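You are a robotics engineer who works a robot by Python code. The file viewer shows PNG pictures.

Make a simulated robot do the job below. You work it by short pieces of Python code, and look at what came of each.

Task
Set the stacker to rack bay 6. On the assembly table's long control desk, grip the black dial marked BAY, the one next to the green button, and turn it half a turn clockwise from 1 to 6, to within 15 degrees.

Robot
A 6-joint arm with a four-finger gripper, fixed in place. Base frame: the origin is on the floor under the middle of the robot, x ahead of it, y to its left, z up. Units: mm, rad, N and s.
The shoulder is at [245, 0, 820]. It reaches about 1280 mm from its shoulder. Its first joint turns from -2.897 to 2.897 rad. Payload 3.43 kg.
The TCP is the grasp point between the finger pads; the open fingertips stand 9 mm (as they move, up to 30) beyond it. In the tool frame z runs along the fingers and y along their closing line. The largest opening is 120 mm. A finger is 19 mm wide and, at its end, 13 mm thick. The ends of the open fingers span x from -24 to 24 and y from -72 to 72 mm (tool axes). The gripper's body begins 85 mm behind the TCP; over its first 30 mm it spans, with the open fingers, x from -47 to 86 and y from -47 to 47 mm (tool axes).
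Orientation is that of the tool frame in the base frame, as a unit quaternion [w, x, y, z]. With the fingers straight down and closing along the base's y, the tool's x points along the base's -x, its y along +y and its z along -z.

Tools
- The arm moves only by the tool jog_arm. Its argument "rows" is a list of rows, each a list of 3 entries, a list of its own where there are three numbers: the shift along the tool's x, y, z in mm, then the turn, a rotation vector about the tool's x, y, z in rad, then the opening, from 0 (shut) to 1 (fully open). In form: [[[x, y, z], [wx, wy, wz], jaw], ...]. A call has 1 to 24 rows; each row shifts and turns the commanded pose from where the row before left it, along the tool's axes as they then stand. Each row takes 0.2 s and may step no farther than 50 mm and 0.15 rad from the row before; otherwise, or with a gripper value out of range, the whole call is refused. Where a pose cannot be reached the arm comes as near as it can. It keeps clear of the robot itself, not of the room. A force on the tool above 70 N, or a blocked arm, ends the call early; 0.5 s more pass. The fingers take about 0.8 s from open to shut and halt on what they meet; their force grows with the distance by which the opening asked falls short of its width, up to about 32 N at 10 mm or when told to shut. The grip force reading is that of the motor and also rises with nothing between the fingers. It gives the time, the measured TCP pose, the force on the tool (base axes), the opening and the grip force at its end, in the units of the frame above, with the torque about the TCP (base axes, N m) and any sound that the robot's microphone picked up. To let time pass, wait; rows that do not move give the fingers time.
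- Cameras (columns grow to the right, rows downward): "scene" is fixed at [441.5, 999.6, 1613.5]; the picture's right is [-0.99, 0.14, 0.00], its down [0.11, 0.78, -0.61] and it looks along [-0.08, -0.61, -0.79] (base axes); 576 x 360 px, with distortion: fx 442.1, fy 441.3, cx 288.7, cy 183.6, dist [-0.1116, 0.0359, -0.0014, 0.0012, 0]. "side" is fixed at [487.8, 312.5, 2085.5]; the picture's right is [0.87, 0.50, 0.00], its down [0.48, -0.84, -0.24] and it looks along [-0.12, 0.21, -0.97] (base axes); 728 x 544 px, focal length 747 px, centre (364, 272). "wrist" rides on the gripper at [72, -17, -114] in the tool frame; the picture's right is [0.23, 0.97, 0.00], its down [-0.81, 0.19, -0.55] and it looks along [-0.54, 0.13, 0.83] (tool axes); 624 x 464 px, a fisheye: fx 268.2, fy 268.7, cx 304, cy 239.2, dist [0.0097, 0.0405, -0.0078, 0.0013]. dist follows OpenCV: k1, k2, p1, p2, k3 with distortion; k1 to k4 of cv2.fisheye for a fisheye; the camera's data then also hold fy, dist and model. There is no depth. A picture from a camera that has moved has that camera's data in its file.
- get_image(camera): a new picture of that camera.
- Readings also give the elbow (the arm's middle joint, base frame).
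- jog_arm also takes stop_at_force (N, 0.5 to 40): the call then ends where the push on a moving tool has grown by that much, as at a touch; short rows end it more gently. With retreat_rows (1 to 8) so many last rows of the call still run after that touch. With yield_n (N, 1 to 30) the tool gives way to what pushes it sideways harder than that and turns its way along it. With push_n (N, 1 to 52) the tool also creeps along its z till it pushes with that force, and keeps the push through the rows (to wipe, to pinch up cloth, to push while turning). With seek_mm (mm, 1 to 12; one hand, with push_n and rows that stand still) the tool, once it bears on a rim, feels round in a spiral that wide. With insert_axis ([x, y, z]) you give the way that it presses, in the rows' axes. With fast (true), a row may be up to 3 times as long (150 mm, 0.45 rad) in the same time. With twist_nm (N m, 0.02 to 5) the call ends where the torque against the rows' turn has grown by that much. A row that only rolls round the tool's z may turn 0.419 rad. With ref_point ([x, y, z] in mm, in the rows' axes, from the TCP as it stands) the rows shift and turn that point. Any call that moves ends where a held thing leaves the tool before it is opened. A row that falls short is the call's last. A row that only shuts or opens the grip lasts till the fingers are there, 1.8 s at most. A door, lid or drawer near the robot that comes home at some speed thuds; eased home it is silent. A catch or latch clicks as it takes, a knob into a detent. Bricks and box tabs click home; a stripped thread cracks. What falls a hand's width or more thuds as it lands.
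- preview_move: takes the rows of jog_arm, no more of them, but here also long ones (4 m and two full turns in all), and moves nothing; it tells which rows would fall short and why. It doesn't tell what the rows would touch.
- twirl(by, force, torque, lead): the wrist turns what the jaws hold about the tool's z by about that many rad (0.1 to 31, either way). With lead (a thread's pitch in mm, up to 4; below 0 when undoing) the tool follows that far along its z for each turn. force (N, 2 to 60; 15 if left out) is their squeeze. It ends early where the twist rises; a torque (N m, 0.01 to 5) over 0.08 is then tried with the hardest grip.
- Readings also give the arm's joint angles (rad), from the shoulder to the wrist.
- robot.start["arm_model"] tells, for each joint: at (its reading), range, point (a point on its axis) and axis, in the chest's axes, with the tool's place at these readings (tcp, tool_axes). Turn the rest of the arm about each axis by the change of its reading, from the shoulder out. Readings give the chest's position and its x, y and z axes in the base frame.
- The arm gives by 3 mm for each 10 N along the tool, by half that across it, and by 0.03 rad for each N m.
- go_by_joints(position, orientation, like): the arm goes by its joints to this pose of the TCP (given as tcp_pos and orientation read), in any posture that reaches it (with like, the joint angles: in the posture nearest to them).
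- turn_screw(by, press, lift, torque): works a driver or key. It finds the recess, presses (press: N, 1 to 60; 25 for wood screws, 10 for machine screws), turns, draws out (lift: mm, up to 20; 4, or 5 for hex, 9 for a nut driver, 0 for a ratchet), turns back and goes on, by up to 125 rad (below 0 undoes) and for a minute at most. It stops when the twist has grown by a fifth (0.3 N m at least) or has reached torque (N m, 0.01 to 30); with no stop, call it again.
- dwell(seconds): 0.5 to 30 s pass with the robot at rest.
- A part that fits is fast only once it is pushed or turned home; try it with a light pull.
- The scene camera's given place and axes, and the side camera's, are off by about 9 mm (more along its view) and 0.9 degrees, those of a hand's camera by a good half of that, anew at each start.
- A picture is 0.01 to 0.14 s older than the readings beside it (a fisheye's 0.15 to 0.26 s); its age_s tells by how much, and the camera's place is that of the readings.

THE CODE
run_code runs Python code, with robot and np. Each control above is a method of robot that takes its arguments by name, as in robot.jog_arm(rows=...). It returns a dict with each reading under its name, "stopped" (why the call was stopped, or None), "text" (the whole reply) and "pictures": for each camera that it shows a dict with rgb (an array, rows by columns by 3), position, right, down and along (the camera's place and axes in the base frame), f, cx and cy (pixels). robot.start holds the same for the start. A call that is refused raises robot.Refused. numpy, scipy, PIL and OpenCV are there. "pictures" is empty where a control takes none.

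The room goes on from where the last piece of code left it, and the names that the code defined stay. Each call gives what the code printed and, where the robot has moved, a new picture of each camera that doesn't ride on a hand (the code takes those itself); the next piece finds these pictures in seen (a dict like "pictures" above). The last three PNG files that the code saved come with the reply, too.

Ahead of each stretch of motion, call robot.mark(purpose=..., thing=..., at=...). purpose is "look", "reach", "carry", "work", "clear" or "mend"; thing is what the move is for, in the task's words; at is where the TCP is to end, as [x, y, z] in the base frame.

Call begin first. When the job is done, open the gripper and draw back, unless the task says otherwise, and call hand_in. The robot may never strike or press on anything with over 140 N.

Request:
begin()

```text
The code runs in /workdir/runs/start0.
time: 0.0
tcp_pos: [71.2, 471.8, 1163.6]
orientation: [-0.001, 0.0, 1.0, 0.001]
contact_force: [-0.9, 0.6, 0.4]
wrist_torque: [0.02, 0.01, -0.05]
grip_width: 119.6
grip_force: 0.1
joint angles: [-1.955, -0.047, 0.0, 1.367, -0.012, 1.574, 1.955]
elbow: [252.0, -23.3, 1319.0]
chest position: [256.8, 0.7, 816.1]
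chest axes: [[0.9999, 0.0, -0.0132], [0.0, 1.0, 0.0], [0.0132, 0.0, 0.9999]]
at 0 s; pictures: scene, side
```

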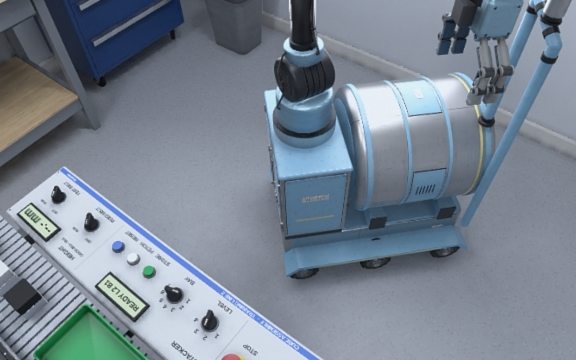

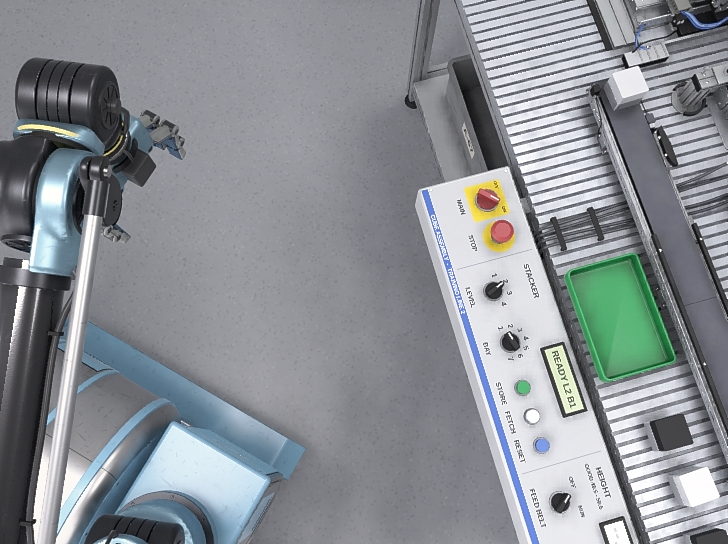

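```python
import cv2, numpy as np
from PIL import Image
S=robot.start
print(S.keys())
for k,v in S.items():
    if k not in('pictures','text'): print(k,v)
for n,p in S['pictures'].items():
    print(n,{k:v for k,v in p.items() if k!='rgb'})
def crop(p,x0,y0,x1,y1,s,name):
    im=Image.fromarray(p['rgb'][y0:y1,x0:x1]).resize(((x1-x0)*s,(y1-y0)*s),Image.BICUBIC); im.save(name)
crop(S['pictures']['side'],460,260,600,470,5,'a.png')
crop(S['pictures']['scene'],90,220,260,360,6,'b.png')
w=robot.get_image(camera='wrist')
print({k:v for k,v in w['pictures']['wrist'].items() if k!='rgb'})
Image.fromarray(w['pictures']['wrist']['rgb']).save('c.png')
```

```text
dict_keys(['stopped', 'text', 'time', 'tcp_pos', 'orientation', 'contact_force', 'wrist_torque', 'grip_width', 'grip_force', 'joint angles', 'elbow', 'chest position', 'chest axes', 'pictures', 'arm_model'])
stopped None
time 0.0
tcp_pos [71.2, 471.8, 1163.6]
orientation [-0.001, 0.0, 1.0, 0.001]
contact_force [-0.9, 0.6, 0.4]
wrist_torque [0.02, 0.01, -0.05]
grip_width 119.6
grip_force 0.1
joint angles [-1.955, -0.047, 0.0, 1.367, -0.012, 1.574, 1.955]
elbow [252.0, -23.3, 1319.0]
chest position [256.8, 0.7, 816.1]
chest axes [[0.9999, 0.0, -0.0132], [0.0, 1.0, 0.0], [0.0132, 0.0, 0.9999]]
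arm_model {'at': [-1.95512, -0.0473, 0.0, 1.36659, -0.01169, 1.57411, 1.95529], 'range': [[-2.86234, 2.86234], [-0.90757, 1.46608], [0.0, 0.0], [0.48869, 2.9147], [-2.86234, 2.86234], [-2.00713, 2.00713], [-3.00197, 3.00197]], 'point': [[-8.7, 0.0, -156.6], [-10.8, 0.0, 3.4], [-10.1, -6.6, 152.7], [-8.5, -21.9, 501.1], [-171.9, 379.1, 588.6], [-209.4, 471.8, 588.1], [-207.8, 471.9, 523.1]], 'axis': [[0.0132, 0.0, -0.9999], [0.0, 0.0, 0.0], [0.0, 0.0, 0.0], [0.0, 0.0, 0.0], [-0.3749, 0.927, -0.0049], [-0.9267, -0.3749, -0.0239], [0.0252, 0.0014, -0.9997]], 'slides': [False, False, False, False, False, False, False], 'tcp': [-203.3, 472.2, 345.2], 'tool_axes': [[-0.9997, 0.0001, -0.0252], [0.0, 1.0, 0.0014], [0.0252, 0.0014, -0.9997]]}
scene {'position': array([ 441.5,  999.6, 1613.5]), 'right': array([-0.9905,  0.1374,  0.    ]), 'down': array([ 0.1086,  0.7831, -0.6124]), 'along': array([-0.0841, -0.6066, -0.7906]), 'f': 442.1, 'cx': 288.7, 'cy': 183.6, 'fy': 441.3, 'dist': array([-0.1116,  0.0359, -0.0014,  0.0012,  0.    ]), 'model': 'radial', 'age_s': 0.043}
wrist {'position': array([9.0000e-01, 4.5530e+02, 1.2774e+03]), 'right': array([-0.2311,  0.973 ,  0.002 ]), 'down': array([0.811 , 0.1915, 0.5527]), 'along': array([ 0.5374,  0.1294, -0.8334]), 'f': 268.2, 'cx': 304.0, 'cy': 239.2, 'fy': 268.7, 'dist': array([ 0.0097,  0.0405, -0.0078,  0.0013]), 'model': 'fisheye', 'age_s': 0.243}
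side {'position': array([ 487.8,  312.5, 2085.5]), 'right': array([0.8684, 0.4959, 0.    ]), 'down': array([ 0.4813, -0.8429, -0.2403]), 'along': array([-0.1192,  0.2087, -0.9707]), 'f': 747.3, 'cx': 364.0, 'cy': 272.0, 'age_s': 0.029}
{'position': array([9.0000e-01, 4.5530e+02, 1.2774e+03]), 'right': array([-0.2311,  0.973 ,  0.002 ]), 'down': array([0.811 , 0.1915, 0.5527]), 'along': array([ 0.5374,  0.1294, -0.8334]), 'f': 268.2, 'cx': 304.0, 'cy': 239.2, 'fy': 268.7, 'dist': array([ 0.0097,  0.0405, -0.0078,  0.0013]), 'model': 'fisheye', 'age_s': 0.243}
at 0 s; pictures: a.png, b.png, c.png
```

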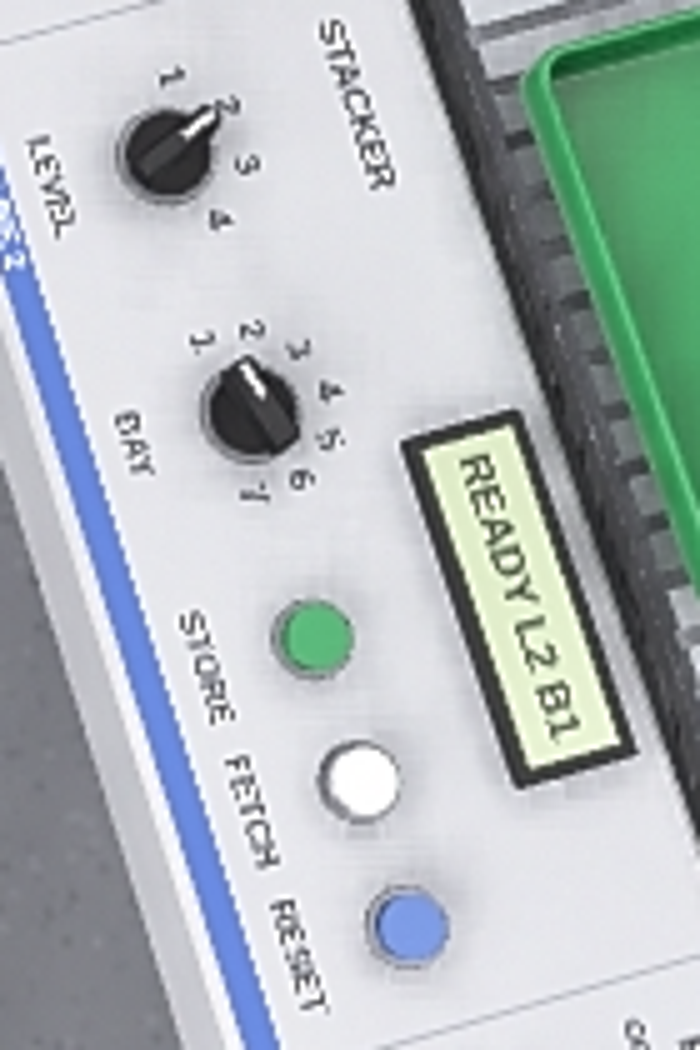

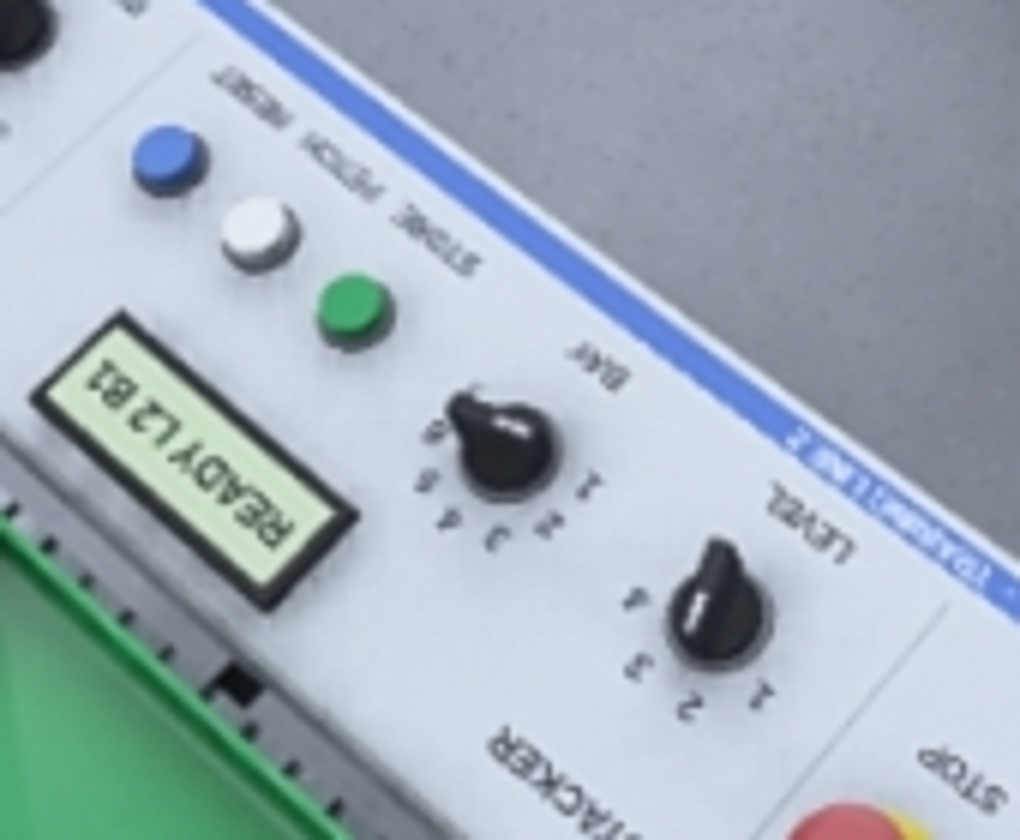

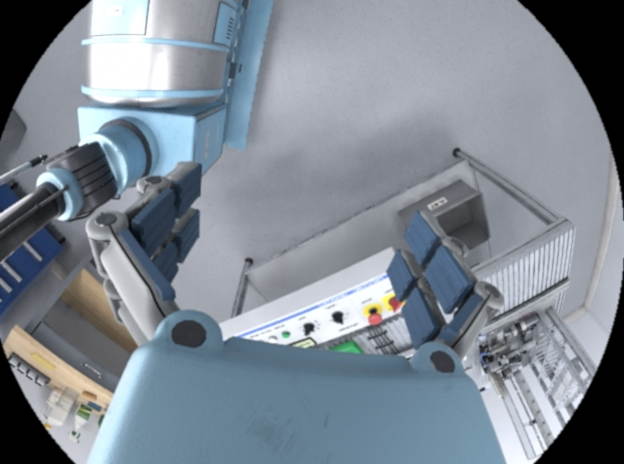

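```python
from scipy.spatial.transform import Rotation as Rot
def K(p): return np.array([[p['f'],0,p['cx']],[0,p.get('fy',p['f']),p['cy']],[0,0,1.]])
def ray(p,uv):
    pt=np.array([[uv]],float)
    if p.get('model')=='fisheye': n=cv2.fisheye.undistortPoints(pt,K(p),np.array(p['dist'],float))[0,0]
    elif 'dist' in p: n=cv2.undistortPoints(pt,K(p),np.array(p['dist'],float))[0,0]
    else: n=[(uv[0]-p['cx'])/p['f'],(uv[1]-p['cy'])/p['f']]
    d=n[0]*np.array(p['right'])+n[1]*np.array(p['down'])+np.array(p['along'])
    return np.array(p['position'],float),d/np.linalg.norm(d)
def proj(p,X):
    X=np.atleast_2d(X).astype(float)-p['position']
    c=np.stack([X@p['right'],X@p['down'],X@p['along']],1)
    if p.get('model')=='fisheye': return cv2.fisheye.projectPoints(c[None],np.zeros(3),np.zeros(3),K(p),np.array(p['dist'],float))[0][0]
    return cv2.projectPoints(c,np.zeros(3),np.zeros(3),K(p),np.array(p.get('dist',np.zeros(5)),float))[0][:,0]
def tri(rs):
    A=np.zeros((3,3));b=np.zeros(3)
    for o,d in rs:
        M=np.eye(3)-np.outer(d,d);A+=M;b+=M@o
    X=np.linalg.solve(A,b)
    return X,[round(float(np.linalg.norm(np.cross(X-o,d))),1) for o,d in rs]
sd=S['pictures']['side'];sc=S['pictures']['scene'];w0=w['pictures']['wrist']
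fa=lambda x,y:(460+(x+.5)/5-.5,260+(y+.5)/5-.5)
fb=lambda x,y:(90+(x+.5)/6-.5,220+(y+.5)/6-.5)
pts={'green':((318,637),(352,305)),'white':((365,781),(254,228)),'blue':((412,926),(166,155)),
'baymark':((254,379),(512,428)),'levmark':((199,123),(697,612)),
'b1':((202,341),(588,486)),'b2':((252,330),(548,524)),'b3':((298,349),(496,538)),'b4':((330,391),(448,521)),'b5':((330,439),(427,482)),'b6':((301,480),(434,431)),
'l1':((172,76),(761,694)),'l3':((247,164),(638,665)),'l4':((221,219),(635,598)),
'd1':((400,440),(360,516)),'d2':((520,408),(267,613)),'d3':((638,752),(28,398)),'d4':((520,790),(122,310)),'BAY':((134,444),(598,367))}
P={}
for k,(a,b) in pts.items():
    X,e=tri([ray(sd,fa(*a)),ray(sc,fb(*b))]);P[k]=X;print(k,X.round(1),e)
Q=np.array([P[k] for k in P if k[0] in 'bldB' and len(k)<=3])
c=Q.mean(0);u,s,vt=np.linalg.svd(Q-c);print(c,s,vt)
crop(w0,250,280,420,370,6,'c.png')
print(proj(w0,P['green']),proj(w0,P['baymark']))
```

```text
green [671.6 551.4 785.9] [3.5, 3.5]
white [708.2 515.9 785.1] [3.9, 3.9]
blue [743.6 480.7 783.7] [3.5, 3.5]
baymark [610.  615.3 808.2] [4.0, 4.0]
levmark [551.7 686.  809.4] [3.7, 3.7]
b1 [590.7 625.3 778.2] [4.0, 4.0]
b2 [604.1 637.5 778.8] [3.9, 3.9]
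b3 [621.5 639.8 777.7] [4.1, 4.1]
b4 [637.9 632.  777.9] [3.8, 3.8]
b5 [645.5 616.9 777.3] [3.7, 3.7]
b6 [643.2 598.8 778. ] [3.8, 3.8]
l1 [536.5 704.8 781.1] [3.5, 3.5]
l3 [575.1 689.9 779.8] [3.9, 3.9]
l4 [575.9 667.3 780. ] [3.6, 3.6]
d1 [666.7 628.  780.9] [3.8, 3.8]
d2 [697.1 658.8 781.4] [2.7, 2.7]
d3 [785.  571.8 781.9] [3.1, 3.1]
d4 [755.8 540.3 779.9] [3.0, 3.0]
BAY [586.9 581.1 776.8] [4.2, 4.2]
[637.27744615 628.02056075 779.26531826] [283.01518151 103.34762525   3.77469634] [[ 0.87866414 -0.47741366  0.00505296]
 [-0.47679192 -0.87797297 -0.04281269]
 [-0.02487573 -0.03520876  0.99907034]]
[[283.49426071 334.77866979]] [[308.87851526 331.94790802]]
at 0 s; pictures: c.png
```

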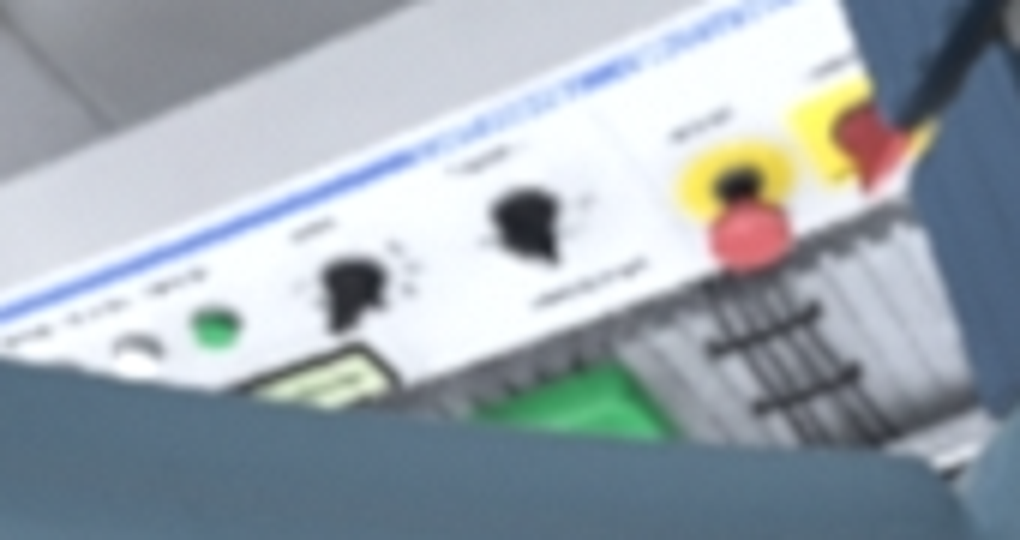

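```python
def Rq(q): return Rot.from_quat([q[1],q[2],q[3],q[0]])
def Rdown(ydeg):
    a=np.radians(ydeg);y=np.array([np.cos(a),np.sin(a),0]);z=np.array([0,0,-1.]);return Rot.from_matrix(np.stack([np.cross(y,z),y,z],1))
def torows(p0,R0,poses):
    rows=[];p=np.array(p0,float);R=R0
    for pp,RR,j in poses:
        rows.append([R.inv().apply(np.array(pp)-p).tolist(),(R.inv()*RR).as_rotvec().tolist(),float(j)]);p=np.array(pp,float);R=RR
    return rows
def prof(n,ramp=3):
    v=np.ones(n)
    for i in range(ramp): v[i]=v[n-1-i]=(i+1)/(ramp+1)
    return np.cumsum(v)/v.sum()
p0=np.array(S['tcp_pos']);R0=Rq(S['orientation'])
p3=np.array([617,612,915.]);p1=np.array([300,560,1130.]);p2=np.array([590,612,1040.])
bez=lambda t:(1-t)**3*p0+3*(1-t)**2*t*p1+3*(1-t)*t*t*p2+t**3*p3
poses=[(bez(t),Rdown(90+153*t),1-0.58*t) for t in prof(22)]
rows=torows(p0,R0,poses)
print(max(np.linalg.norm(r[0]) for r in rows),max(np.linalg.norm(r[1]) for r in rows))
print(robot.preview_move(rows=rows+[[[0,0,112],[0,0,0],.42],[[0,0,0],[0,0,3.14],.42]])['text'])
```

```text
40.58255397490321 0.14054493450270172
every row is in reach
at 0 s; pictures: scene, side
```

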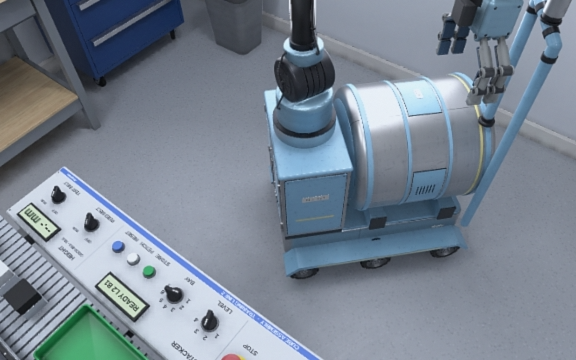

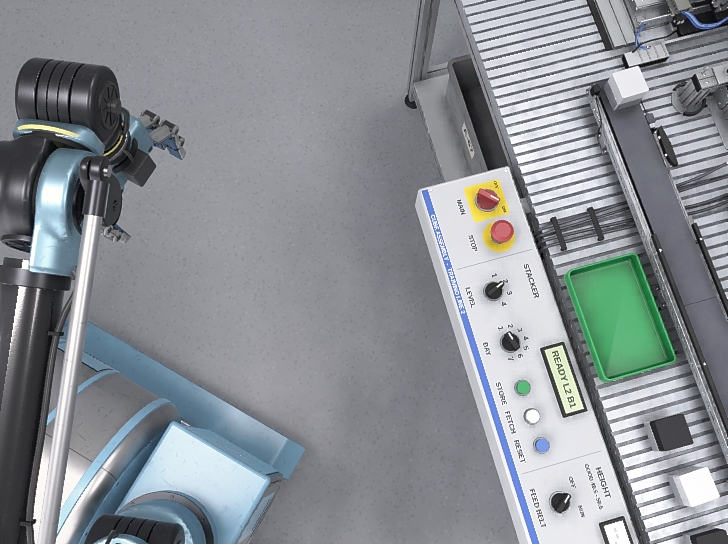

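```python
robot.mark(purpose='reach',thing='black dial marked BAY',at=[617,612,805])
r=robot.jog_arm(rows=rows);print(r['text'])
cp,cR=poses[-1][0],poses[-1][1]
import time;time.sleep(0.4)
g=robot.get_image(camera='wrist');w1=g['pictures']['wrist'];r1=r
Image.fromarray(w1['rgb']).resize((1248,928),Image.BICUBIC).save('c.png')
print({k:v for k,v in w1.items() if k!='rgb'})
print(proj(w1,[P['green'],P['baymark'],P['b1'],P['b6']]))
```

```text
time: 5.5
tcp_pos: [615.8, 611.3, 916.7]
orientation: [0.0, 0.973, -0.233, 0.0]
contact_force: [0.3, 0.7, 0.9]
wrist_torque: [-0.01, 0.01, 0.01]
grip_width: 51.6
grip_force: 0.0
joint angles: [-1.044, 0.372, 0.0, 1.836, -0.012, 1.566, -1.628]
elbow: [336.9, 156.8, 1285.2]
joints allow a turn about the tool's z of: [4.538, -1.222]
chest position: [256.4, 0.7, 816.1]
chest axes: [[0.9999, 0.0, -0.0132], [0.0, 1.0, -0.0001], [0.0132, 0.0001, 0.9999]]
{'position': array([ 688.3,  594.5, 1031.6]), 'right': array([-0.2334, -0.9724,  0.0015]), 'down': array([-0.8104,  0.1954,  0.5523]), 'along': array([-0.5374,  0.1277, -0.8336]), 'f': 268.2, 'cx': 304.0, 'cy': 239.2, 'fy': 268.7, 'dist': array([ 0.0097,  0.0405, -0.0078,  0.0013]), 'model': 'fisheye', 'age_s': 0.241}
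[[356.0385797   89.27102627]
 [301.40006233 175.40232549]
 [296.53151745 184.90204066]
 [310.42225592 128.69076022]]
at 6 s; pictures: scene, side, c.png
```

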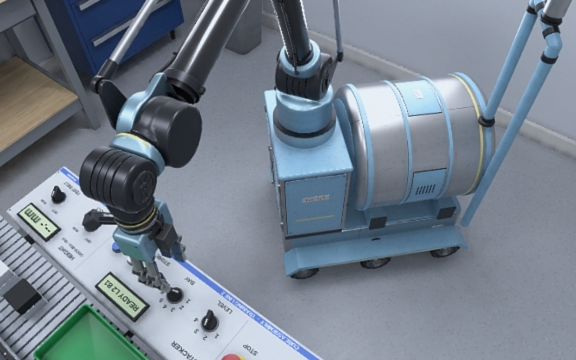

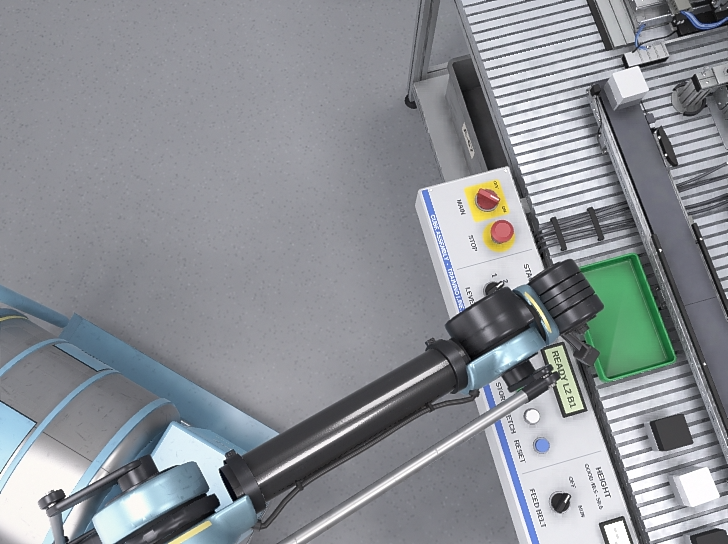

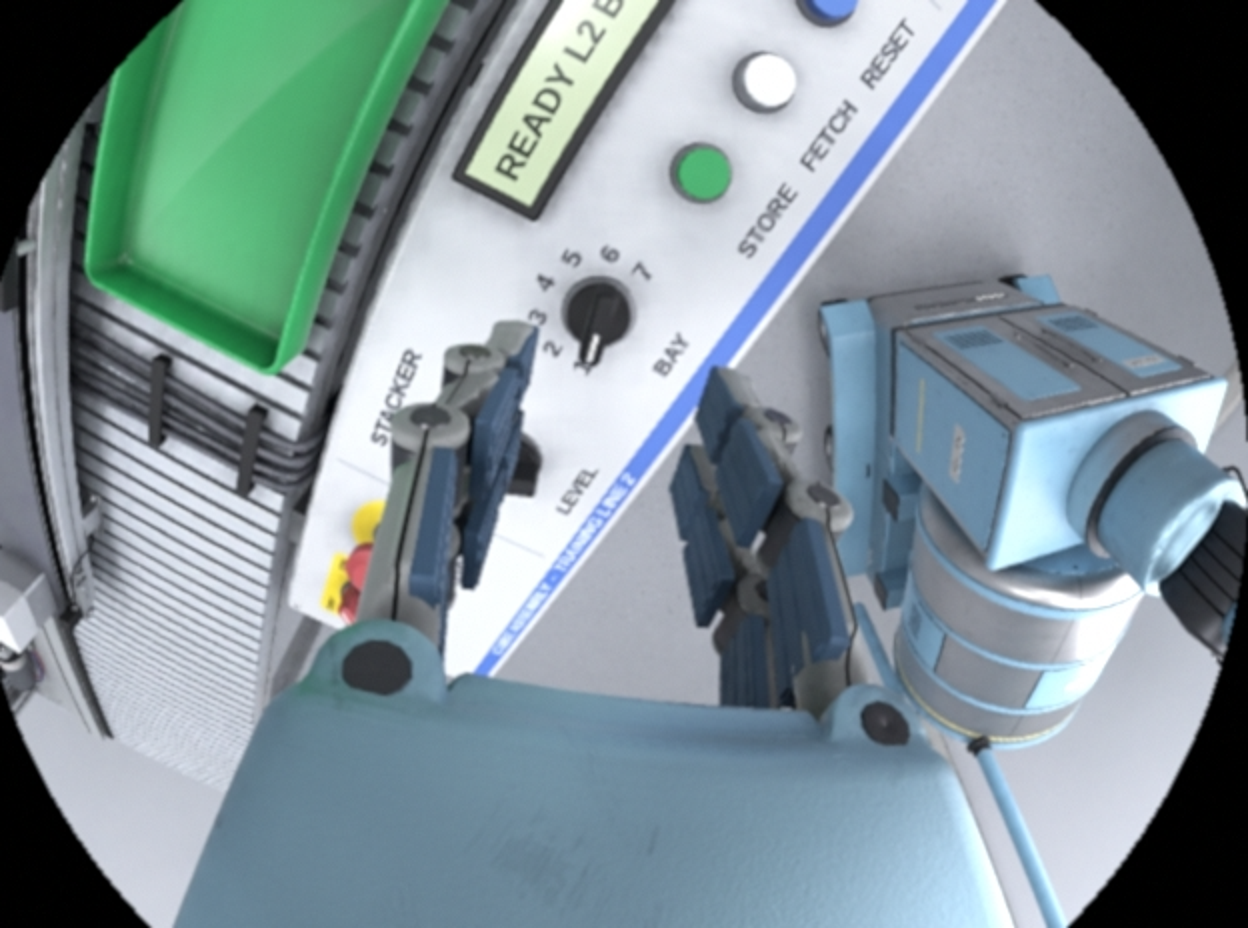

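```python
crop(w1,255,110,355,200,10,'a.png')
crop(w1,210,0,430,230,5,'b.png')
crop(S['pictures']['scene'],155,275,230,340,14,'c.png')
```

```text
at 6 s; pictures: a.png, b.png, c.png
```

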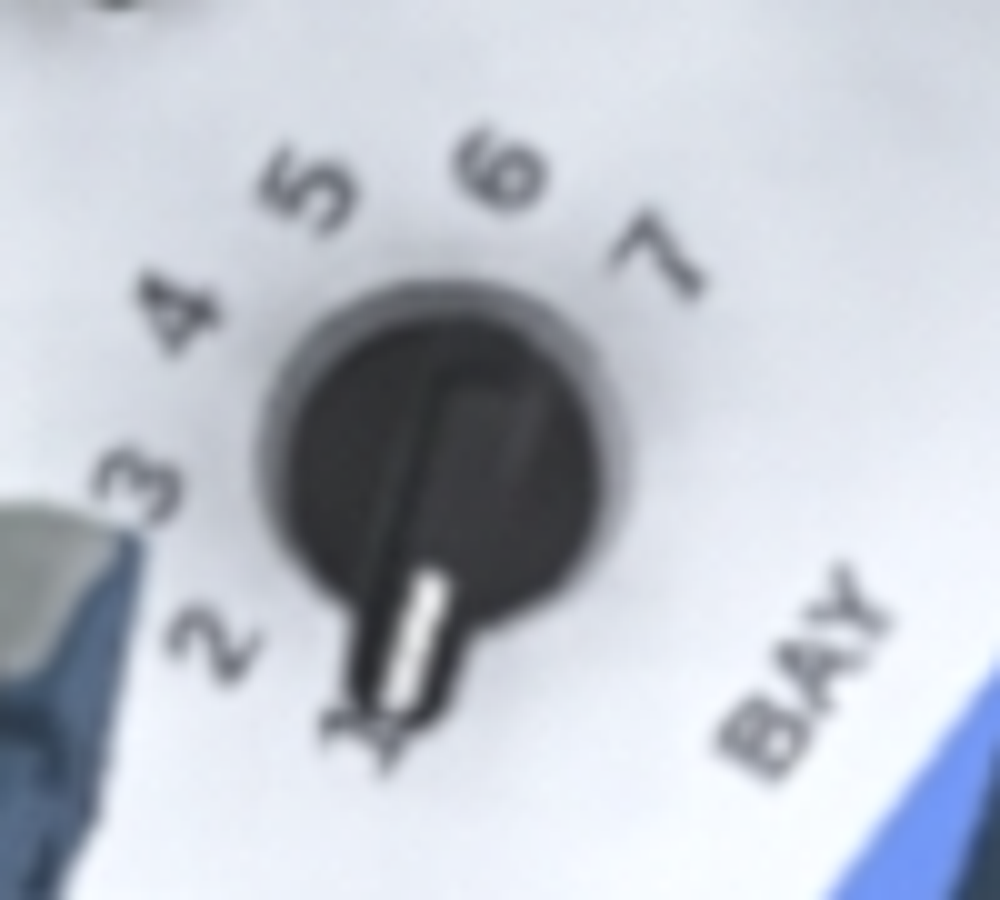

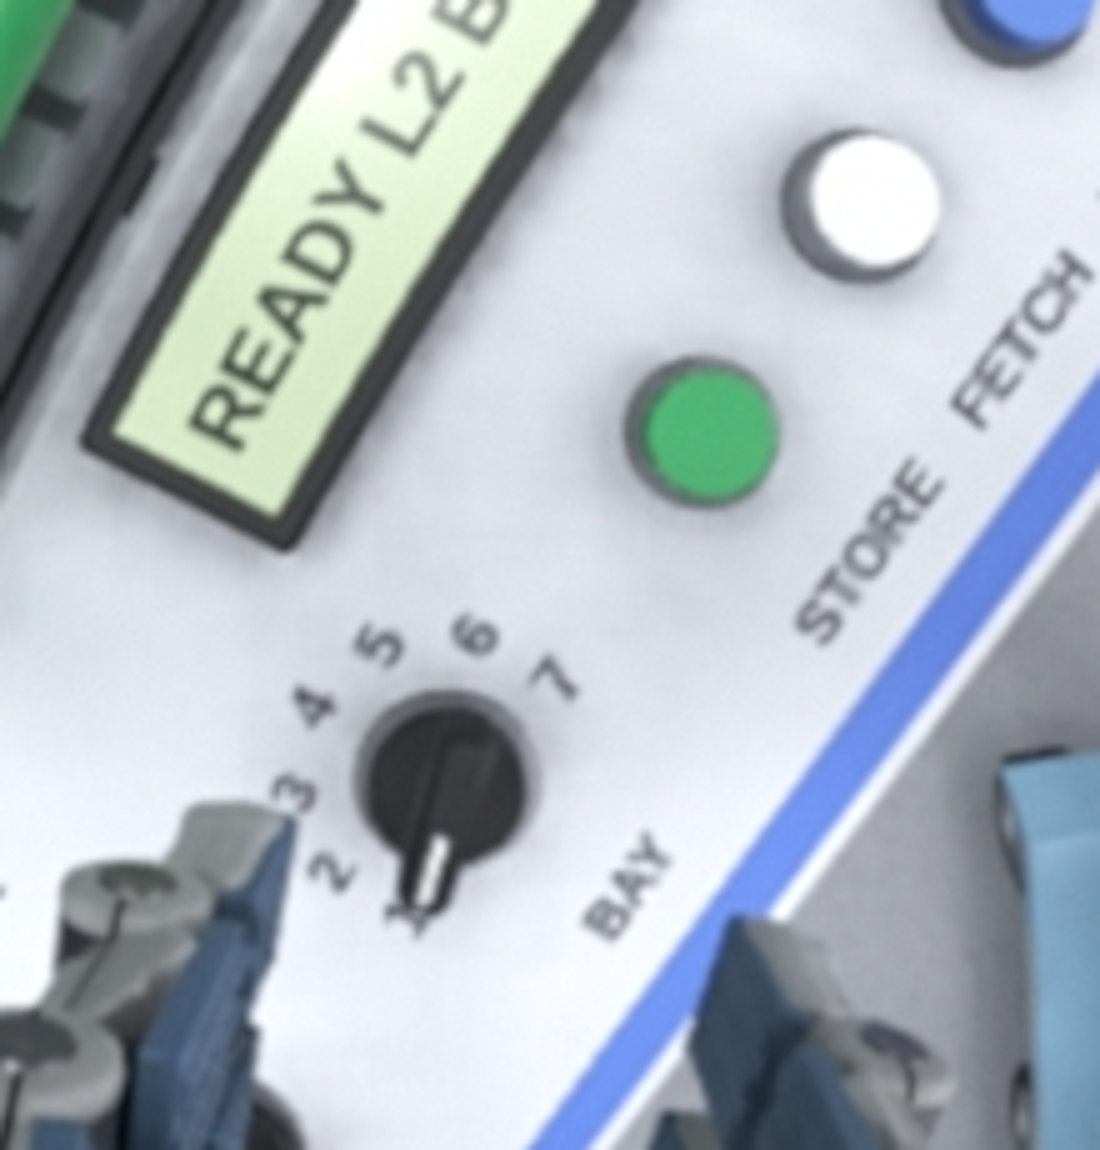

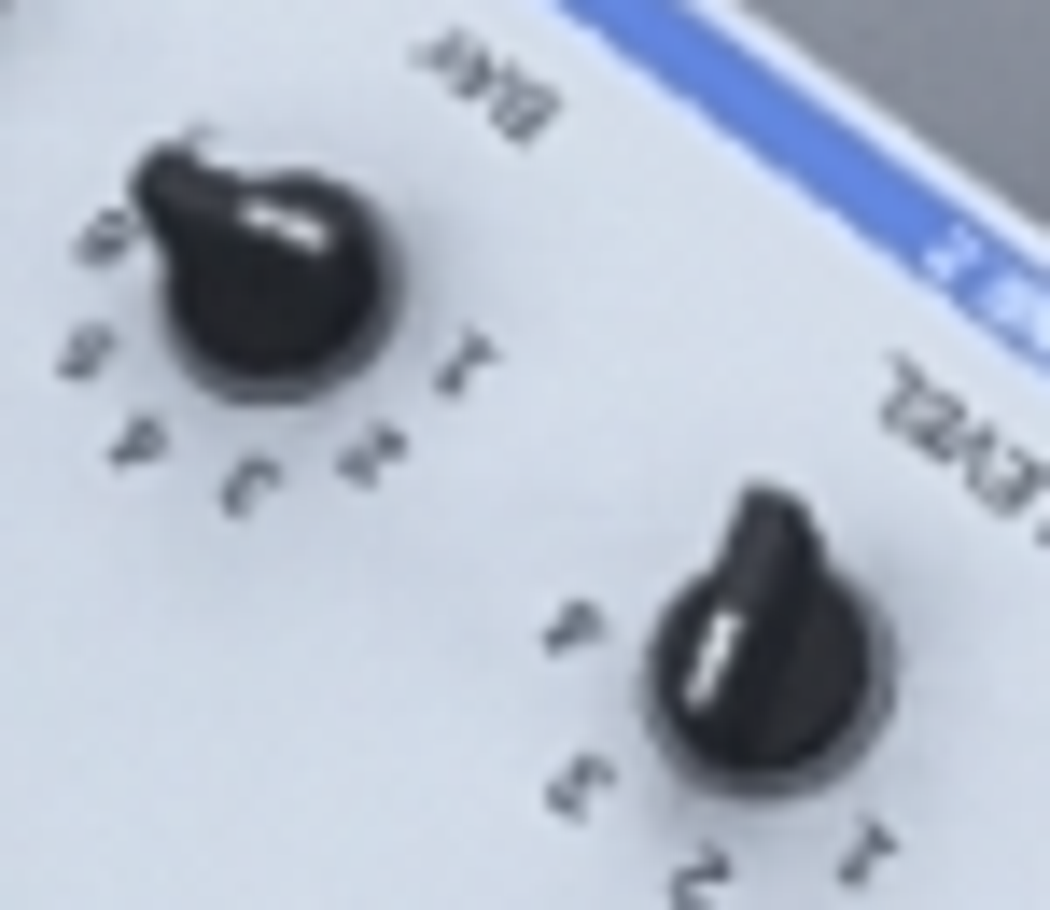

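```python
from scipy.optimize import least_squares
def cf(x0,y0,s): return lambda x,y:(x0+(x+.5)/s-.5,y0+(y+.5)/s-.5)
obs=[]
for k,(a,b) in pts.items():
    obs.append(('side',sd,k,fa(*a)));obs.append(('scene',sc,k,fb(*b)))
f1=cf(255,110,10);f2=cf(210,0,5);f0=cf(250,280,6)
for k,v in {'b2':(212,646),'b3':(140,487),'b4':(178,311),'b5':(310,191),'b6':(500,170),'baymark':(416,640),'BAY':(810,675),'b1':(366,738)}.items(): obs.append(('wrist',w1,k,f1(*v)))
for k,v in {'green':(711,433),'white':(874,200),'d1':(289,554),'d2':(78,442)}.items(): obs.append(('wrist',w1,k,f2(*v)))
for k,v in {'green':(214,333),'d1':(358,340),'BAY':(314,231)}.items(): obs.append(('wrist',w0,k,f0(*v)))
def adj(p,e):
    A=np.stack([p['right'],p['down'],p['along']],1);q=dict(p)
    q['position']=p['position']+A@e[:3];B=A@Rot.from_rotvec(e[3:]).as_matrix()
    q['right'],q['down'],q['along']=B.T;return q
cams=['side','scene','wrist']
flat=['b1','b2','b3','b4','b5','b6','l1','l3','l4','BAY']
def BA(obs,extra=None,nx=0):
    keys=list(P)
    sig={'side':[5,5,8,.009,.009,.009],'scene':[5,5,8,.009,.009,.009],'wrist':[3,3,4,.005,.005,.005]}
    def un(x): return {c:x[6*i:6*i+6] for i,c in enumerate(cams)},{k:x[18+3*i:21+3*i] for i,k in enumerate(keys)}
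    def res(x):
        E,X=un(x);o=[E[c]/sig[c] for c in cams]
        for c,p,k,uv in obs: o.append((proj(adj(p,E[c]),X[k])[0]-uv)/0.35)
        z=np.array([X[k][2] for k in flat]);o.append((z-z.mean())/.2)
        for grp in (['d1','d2','d3','d4'],['green','white','blue']):
            z=np.array([X[k][2] for k in grp]);o.append((z-z.mean())/.5)
        if extra:o.append(extra(E,X,x[len(x)-nx:]))
        return np.concatenate(o)
    s=least_squares(res,np.concatenate([np.zeros(18)]+[P[k] for k in keys]+[np.zeros(nx)]),x_scale='jac')
    E,X=un(s.x);sE,sX=un(np.sqrt(np.diag(np.linalg.inv(s.jac.T@s.jac))))
    print('cost',s.cost,len(s.fun)-len(s.x),s.x[len(s.x)-nx:]);return E,X,sE,sX
np.set_printoptions(suppress=True,precision=3)
E,X,sE,sX=BA(obs)
print(E)
for k in X:print(k,X[k].round(1),sX[k].round(1))
def dial(X):
    B=np.array([X['b%d'%i][:2] for i in range(1,7)])
    s=least_squares(lambda v:(B-v[:2]-v[2]*np.stack([np.cos(v[3]-np.radians(36)*np.arange(6)),np.sin(v[3]-np.radians(36)*np.arange(6))],1)).ravel(),[617,612,30,2.67])
    print('centre',s.x[:3],np.degrees(s.x[3]),abs(s.fun).max());return s.x
dial(X)
def onz(p,uv,z):
    o,d=ray(p,uv);return o+d*(z-o[2])/d[2]
wa=adj(w1,E['wrist']);zp=X['b1'][2];zt=X['baymark'][2]
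print('ring',onz(wa,f1(444,455),zp+1),'skirt',[onz(wa,f1(443,476),zp+h) for h in (4,8,12)])
print('bar',[onz(wa,f1(*v),zt) for v in [(500,385),(398,728),(432,570),(400,708),(450,385),(550,405)]])
```

```text
cost 15.30051503002712 66 []
{'side': array([2.483, 0.319, 7.354, 0.002, 0.006, 0.   ]), 'scene': array([ 1.078,  0.455, -9.105, -0.002,  0.003,  0.005]), 'wrist': array([-0.892,  0.522,  0.356, -0.005, -0.   , -0.   ])}
green [673.7 556.7 790.7] [1.8 1.3 4.4]
white [709.5 521.2 790.9] [2.  1.5 4.4]
blue [744.6 486.4 790.7] [2.1 1.7 4.4]
baymark [612.4 620.3 812. ] [1.7 1.2 4.2]
levmark [554.6 691.3 812.2] [1.7 1.2 4.4]
b1 [593.3 630.9 782.4] [1.6 1.1 4.3]
b2 [606.6 643.1 782.4] [1.6 1.2 4.3]
b3 [624.  645.3 782.4] [1.7 1.2 4.3]
b4 [640.  637.1 782.4] [1.7 1.2 4.3]
b5 [647.8 622.2 782.4] [1.7 1.2 4.3]
b6 [645.6 604.6 782.4] [1.7 1.2 4.3]
l1 [539.7 710.4 782.5] [1.7 1.3 4.3]
l3 [578.2 695.3 782.4] [1.7 1.3 4.3]
l4 [578.9 672.7 782.4] [1.7 1.2 4.3]
d1 [669.  633.  785.8] [1.8 1.3 4.4]
d2 [699.8 663.7 785.9] [1.9 1.5 4.4]
d3 [787.  576.6 786.1] [2.3 1.7 4.4]
d4 [757.3 545.6 785.9] [2.2 1.7 4.4]
BAY [589.6 586.9 782.4] [1.6 1.1 4.3]
centre [619.514 617.384  28.781] 152.90256131627385 0.5809599418333491
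ring [620.193 616.299 783.418] skirt [array([619.027, 616.636, 786.418]), array([620.151, 616.291, 790.418]), array([621.275, 615.947, 794.418])]
bar [array([632.828, 607.932, 811.999]), array([604.825, 623.799, 811.999]), array([618.281, 617.364, 811.999]), array([606.61 , 623.161, 811.999]), array([633.802, 611.956, 811.999]), array([630.18 , 604.296, 811.999])]
at 6 s; pictures: none, as the robot has not moved
```

```python
def toolray(p,r,uv):
    o,d=ray(p,uv);R=Rq(r['orientation']);return R.inv().apply(o-np.array(r['tcp_pos'])),R.inv().apply(d)
for nm,p,rr,uvs in [('w1',w1,r1,[f2(297,818),f2(735,915),(692/2,446/2)]),('w0',w0,S,[(201,163),(417,211),(199,210),(397,249)])]:
    for uv in uvs:
        o,d=toolray(p,rr,uv)
        print(nm,np.round(uv,1),[(o+d*(x-o[0])/d[0]).round(1) for x in (24,-5)],(o+d*(np.sign(uv[0]-304)*rr['grip_width']/2-o[1])/d[1]).round(1))
crop(w1,170,140,470,390,4,'a.png')
crop(seen['scene'],100,210,210,320,9,'b.png')
sa=adj(sc,E['scene']);R=Rq(r1['orientation'])
for z in (0,10,20,30):
    print(z,((proj(sa,R.apply([[14,-32,z],[-14,-32,z],[14,32,z],[-14,32,z]])+r1['tcp_pos'])-[100,210]+.5)*9).round().tolist())
```

```text
w1 [269.  163.2] [array([ 24. , -26.3,  29.9]), array([ -5. , -31.3, 117. ])] [ 26.7 -25.8  21.9]
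w1 [356.6 182.6] [array([24. , 25.7, 31.2]), array([ -5. ,  51.8, 119. ])] [23.8 25.8 31.7]
w1 [346. 223.] [array([ 24. ,  11.2, -22.1]), array([-5. , 28.7, 33.6])] [-0.3 25.8 24.5]
w0 [201 163] [array([ 24. , -56.4,   6.7]), array([ -5. , -81.5,  81.8])] [ 20.1 -59.8  16.8]
w0 [417 211] [array([24. , 56.9,  7. ]), array([ -5. , 102.5,  82.2])] [22.1 59.8 11.8]
w0 [199 210] [array([ 24. , -41.7, -36.7]), array([ -5. , -57.6,  11.2])] [ -9.  -59.8  17.8]
w0 [397 249] [array([ 24. ,  30.2, -36. ]), array([-5. , 59.2, 12.3])] [-5.6 59.8 13.3]
0 [[414.0, 591.0], [539.0, 635.0], [567.0, 322.0], [688.0, 362.0]]
10 [[427.0, 613.0], [551.0, 657.0], [578.0, 347.0], [698.0, 386.0]]
20 [[440.0, 635.0], [563.0, 678.0], [589.0, 370.0], [708.0, 410.0]]
30 [[453.0, 657.0], [575.0, 700.0], [600.0, 393.0], [718.0, 433.0]]
at 6 s; pictures: a.png, b.png
```

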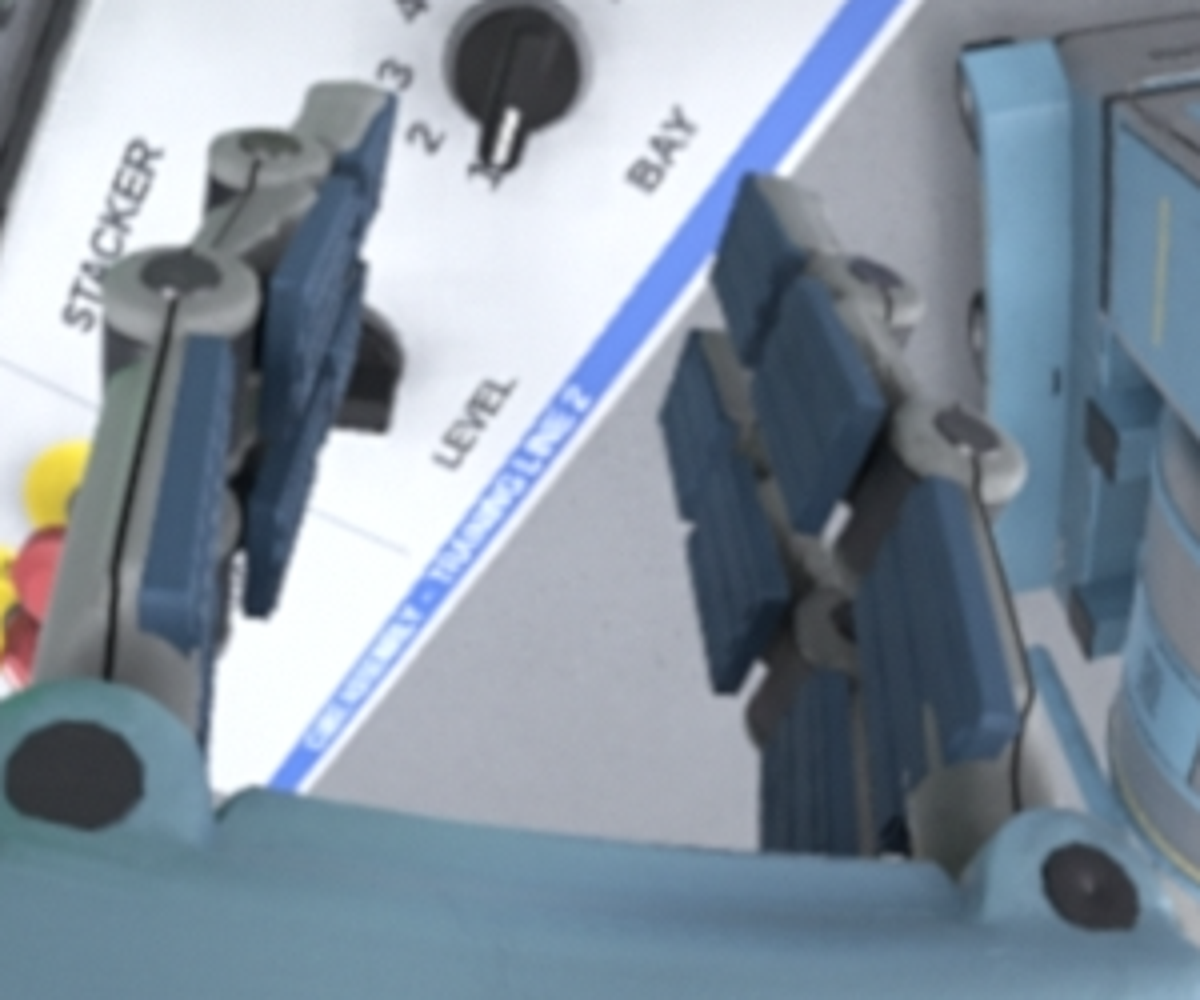

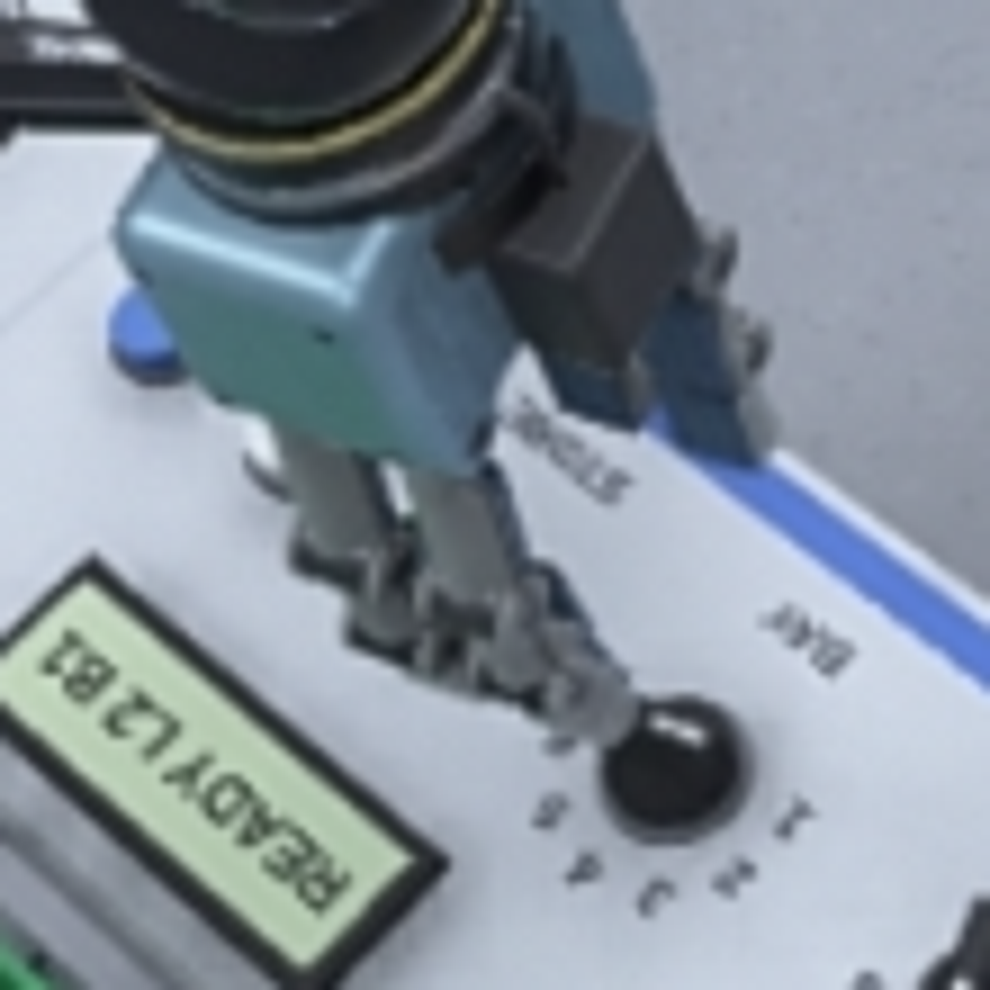

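```python
def move(p,R,j0,j1,n,ramp=1,**kw):
    global cp,cR
    p=np.array(p,float);dv=(cR.inv()*R).as_rotvec()
    poses=[(cp+(p-cp)*t,cR*Rot.from_rotvec(dv*t),j0+(j1-j0)*t) for t in prof(n,ramp)]
    r=robot.jog_arm(rows=torows(cp,cR,poses),**kw);cp,cR=p,R;print(r['text']);return r
robot.mark(purpose='reach',thing='black dial marked BAY',at=[619.5,617.2,825])
r2=move([619.5,617.2,856],Rdown(243),.42,.30,4)
time.sleep(0.4)
g=robot.get_image(camera='wrist');w2=g['pictures']['wrist'];print(g['text'],w2['position'])
crop(w2,200,20,440,290,4,'b.png')
crop(w2,250,135,360,245,9,'a.png')
print(proj(adj(w2,E['wrist']),[X['green'],X['baymark'],X['b6']]))
```

```text
time: 6.7
tcp_pos: [619.8, 616.2, 857.8]
orientation: [0.001, 0.973, -0.232, -0.001]
contact_force: [-0.7, 0.1, 0.2]
wrist_torque: [0.0, -0.02, 0.0]
grip_width: 35.5
grip_force: 0.1
joint angles: [-1.042, 0.422, 0.0, 1.957, -0.009, 1.567, -1.632]
elbow: [347.1, 176.0, 1274.3]
joints allow a turn about the tool's z of: [4.538, -1.222]
chest position: [256.5, 0.7, 816.1]
chest axes: [[0.9999, 0.0, -0.0133], [0.0, 1.0, -0.0001], [0.0133, 0.0001, 0.9999]]
taken [693.2 599.3 971.5]
[[375.229  94.   ]
 [302.321 208.177]
 [312.951 144.72 ]]
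at 7 s; pictures: scene, side, b.png, a.png
```

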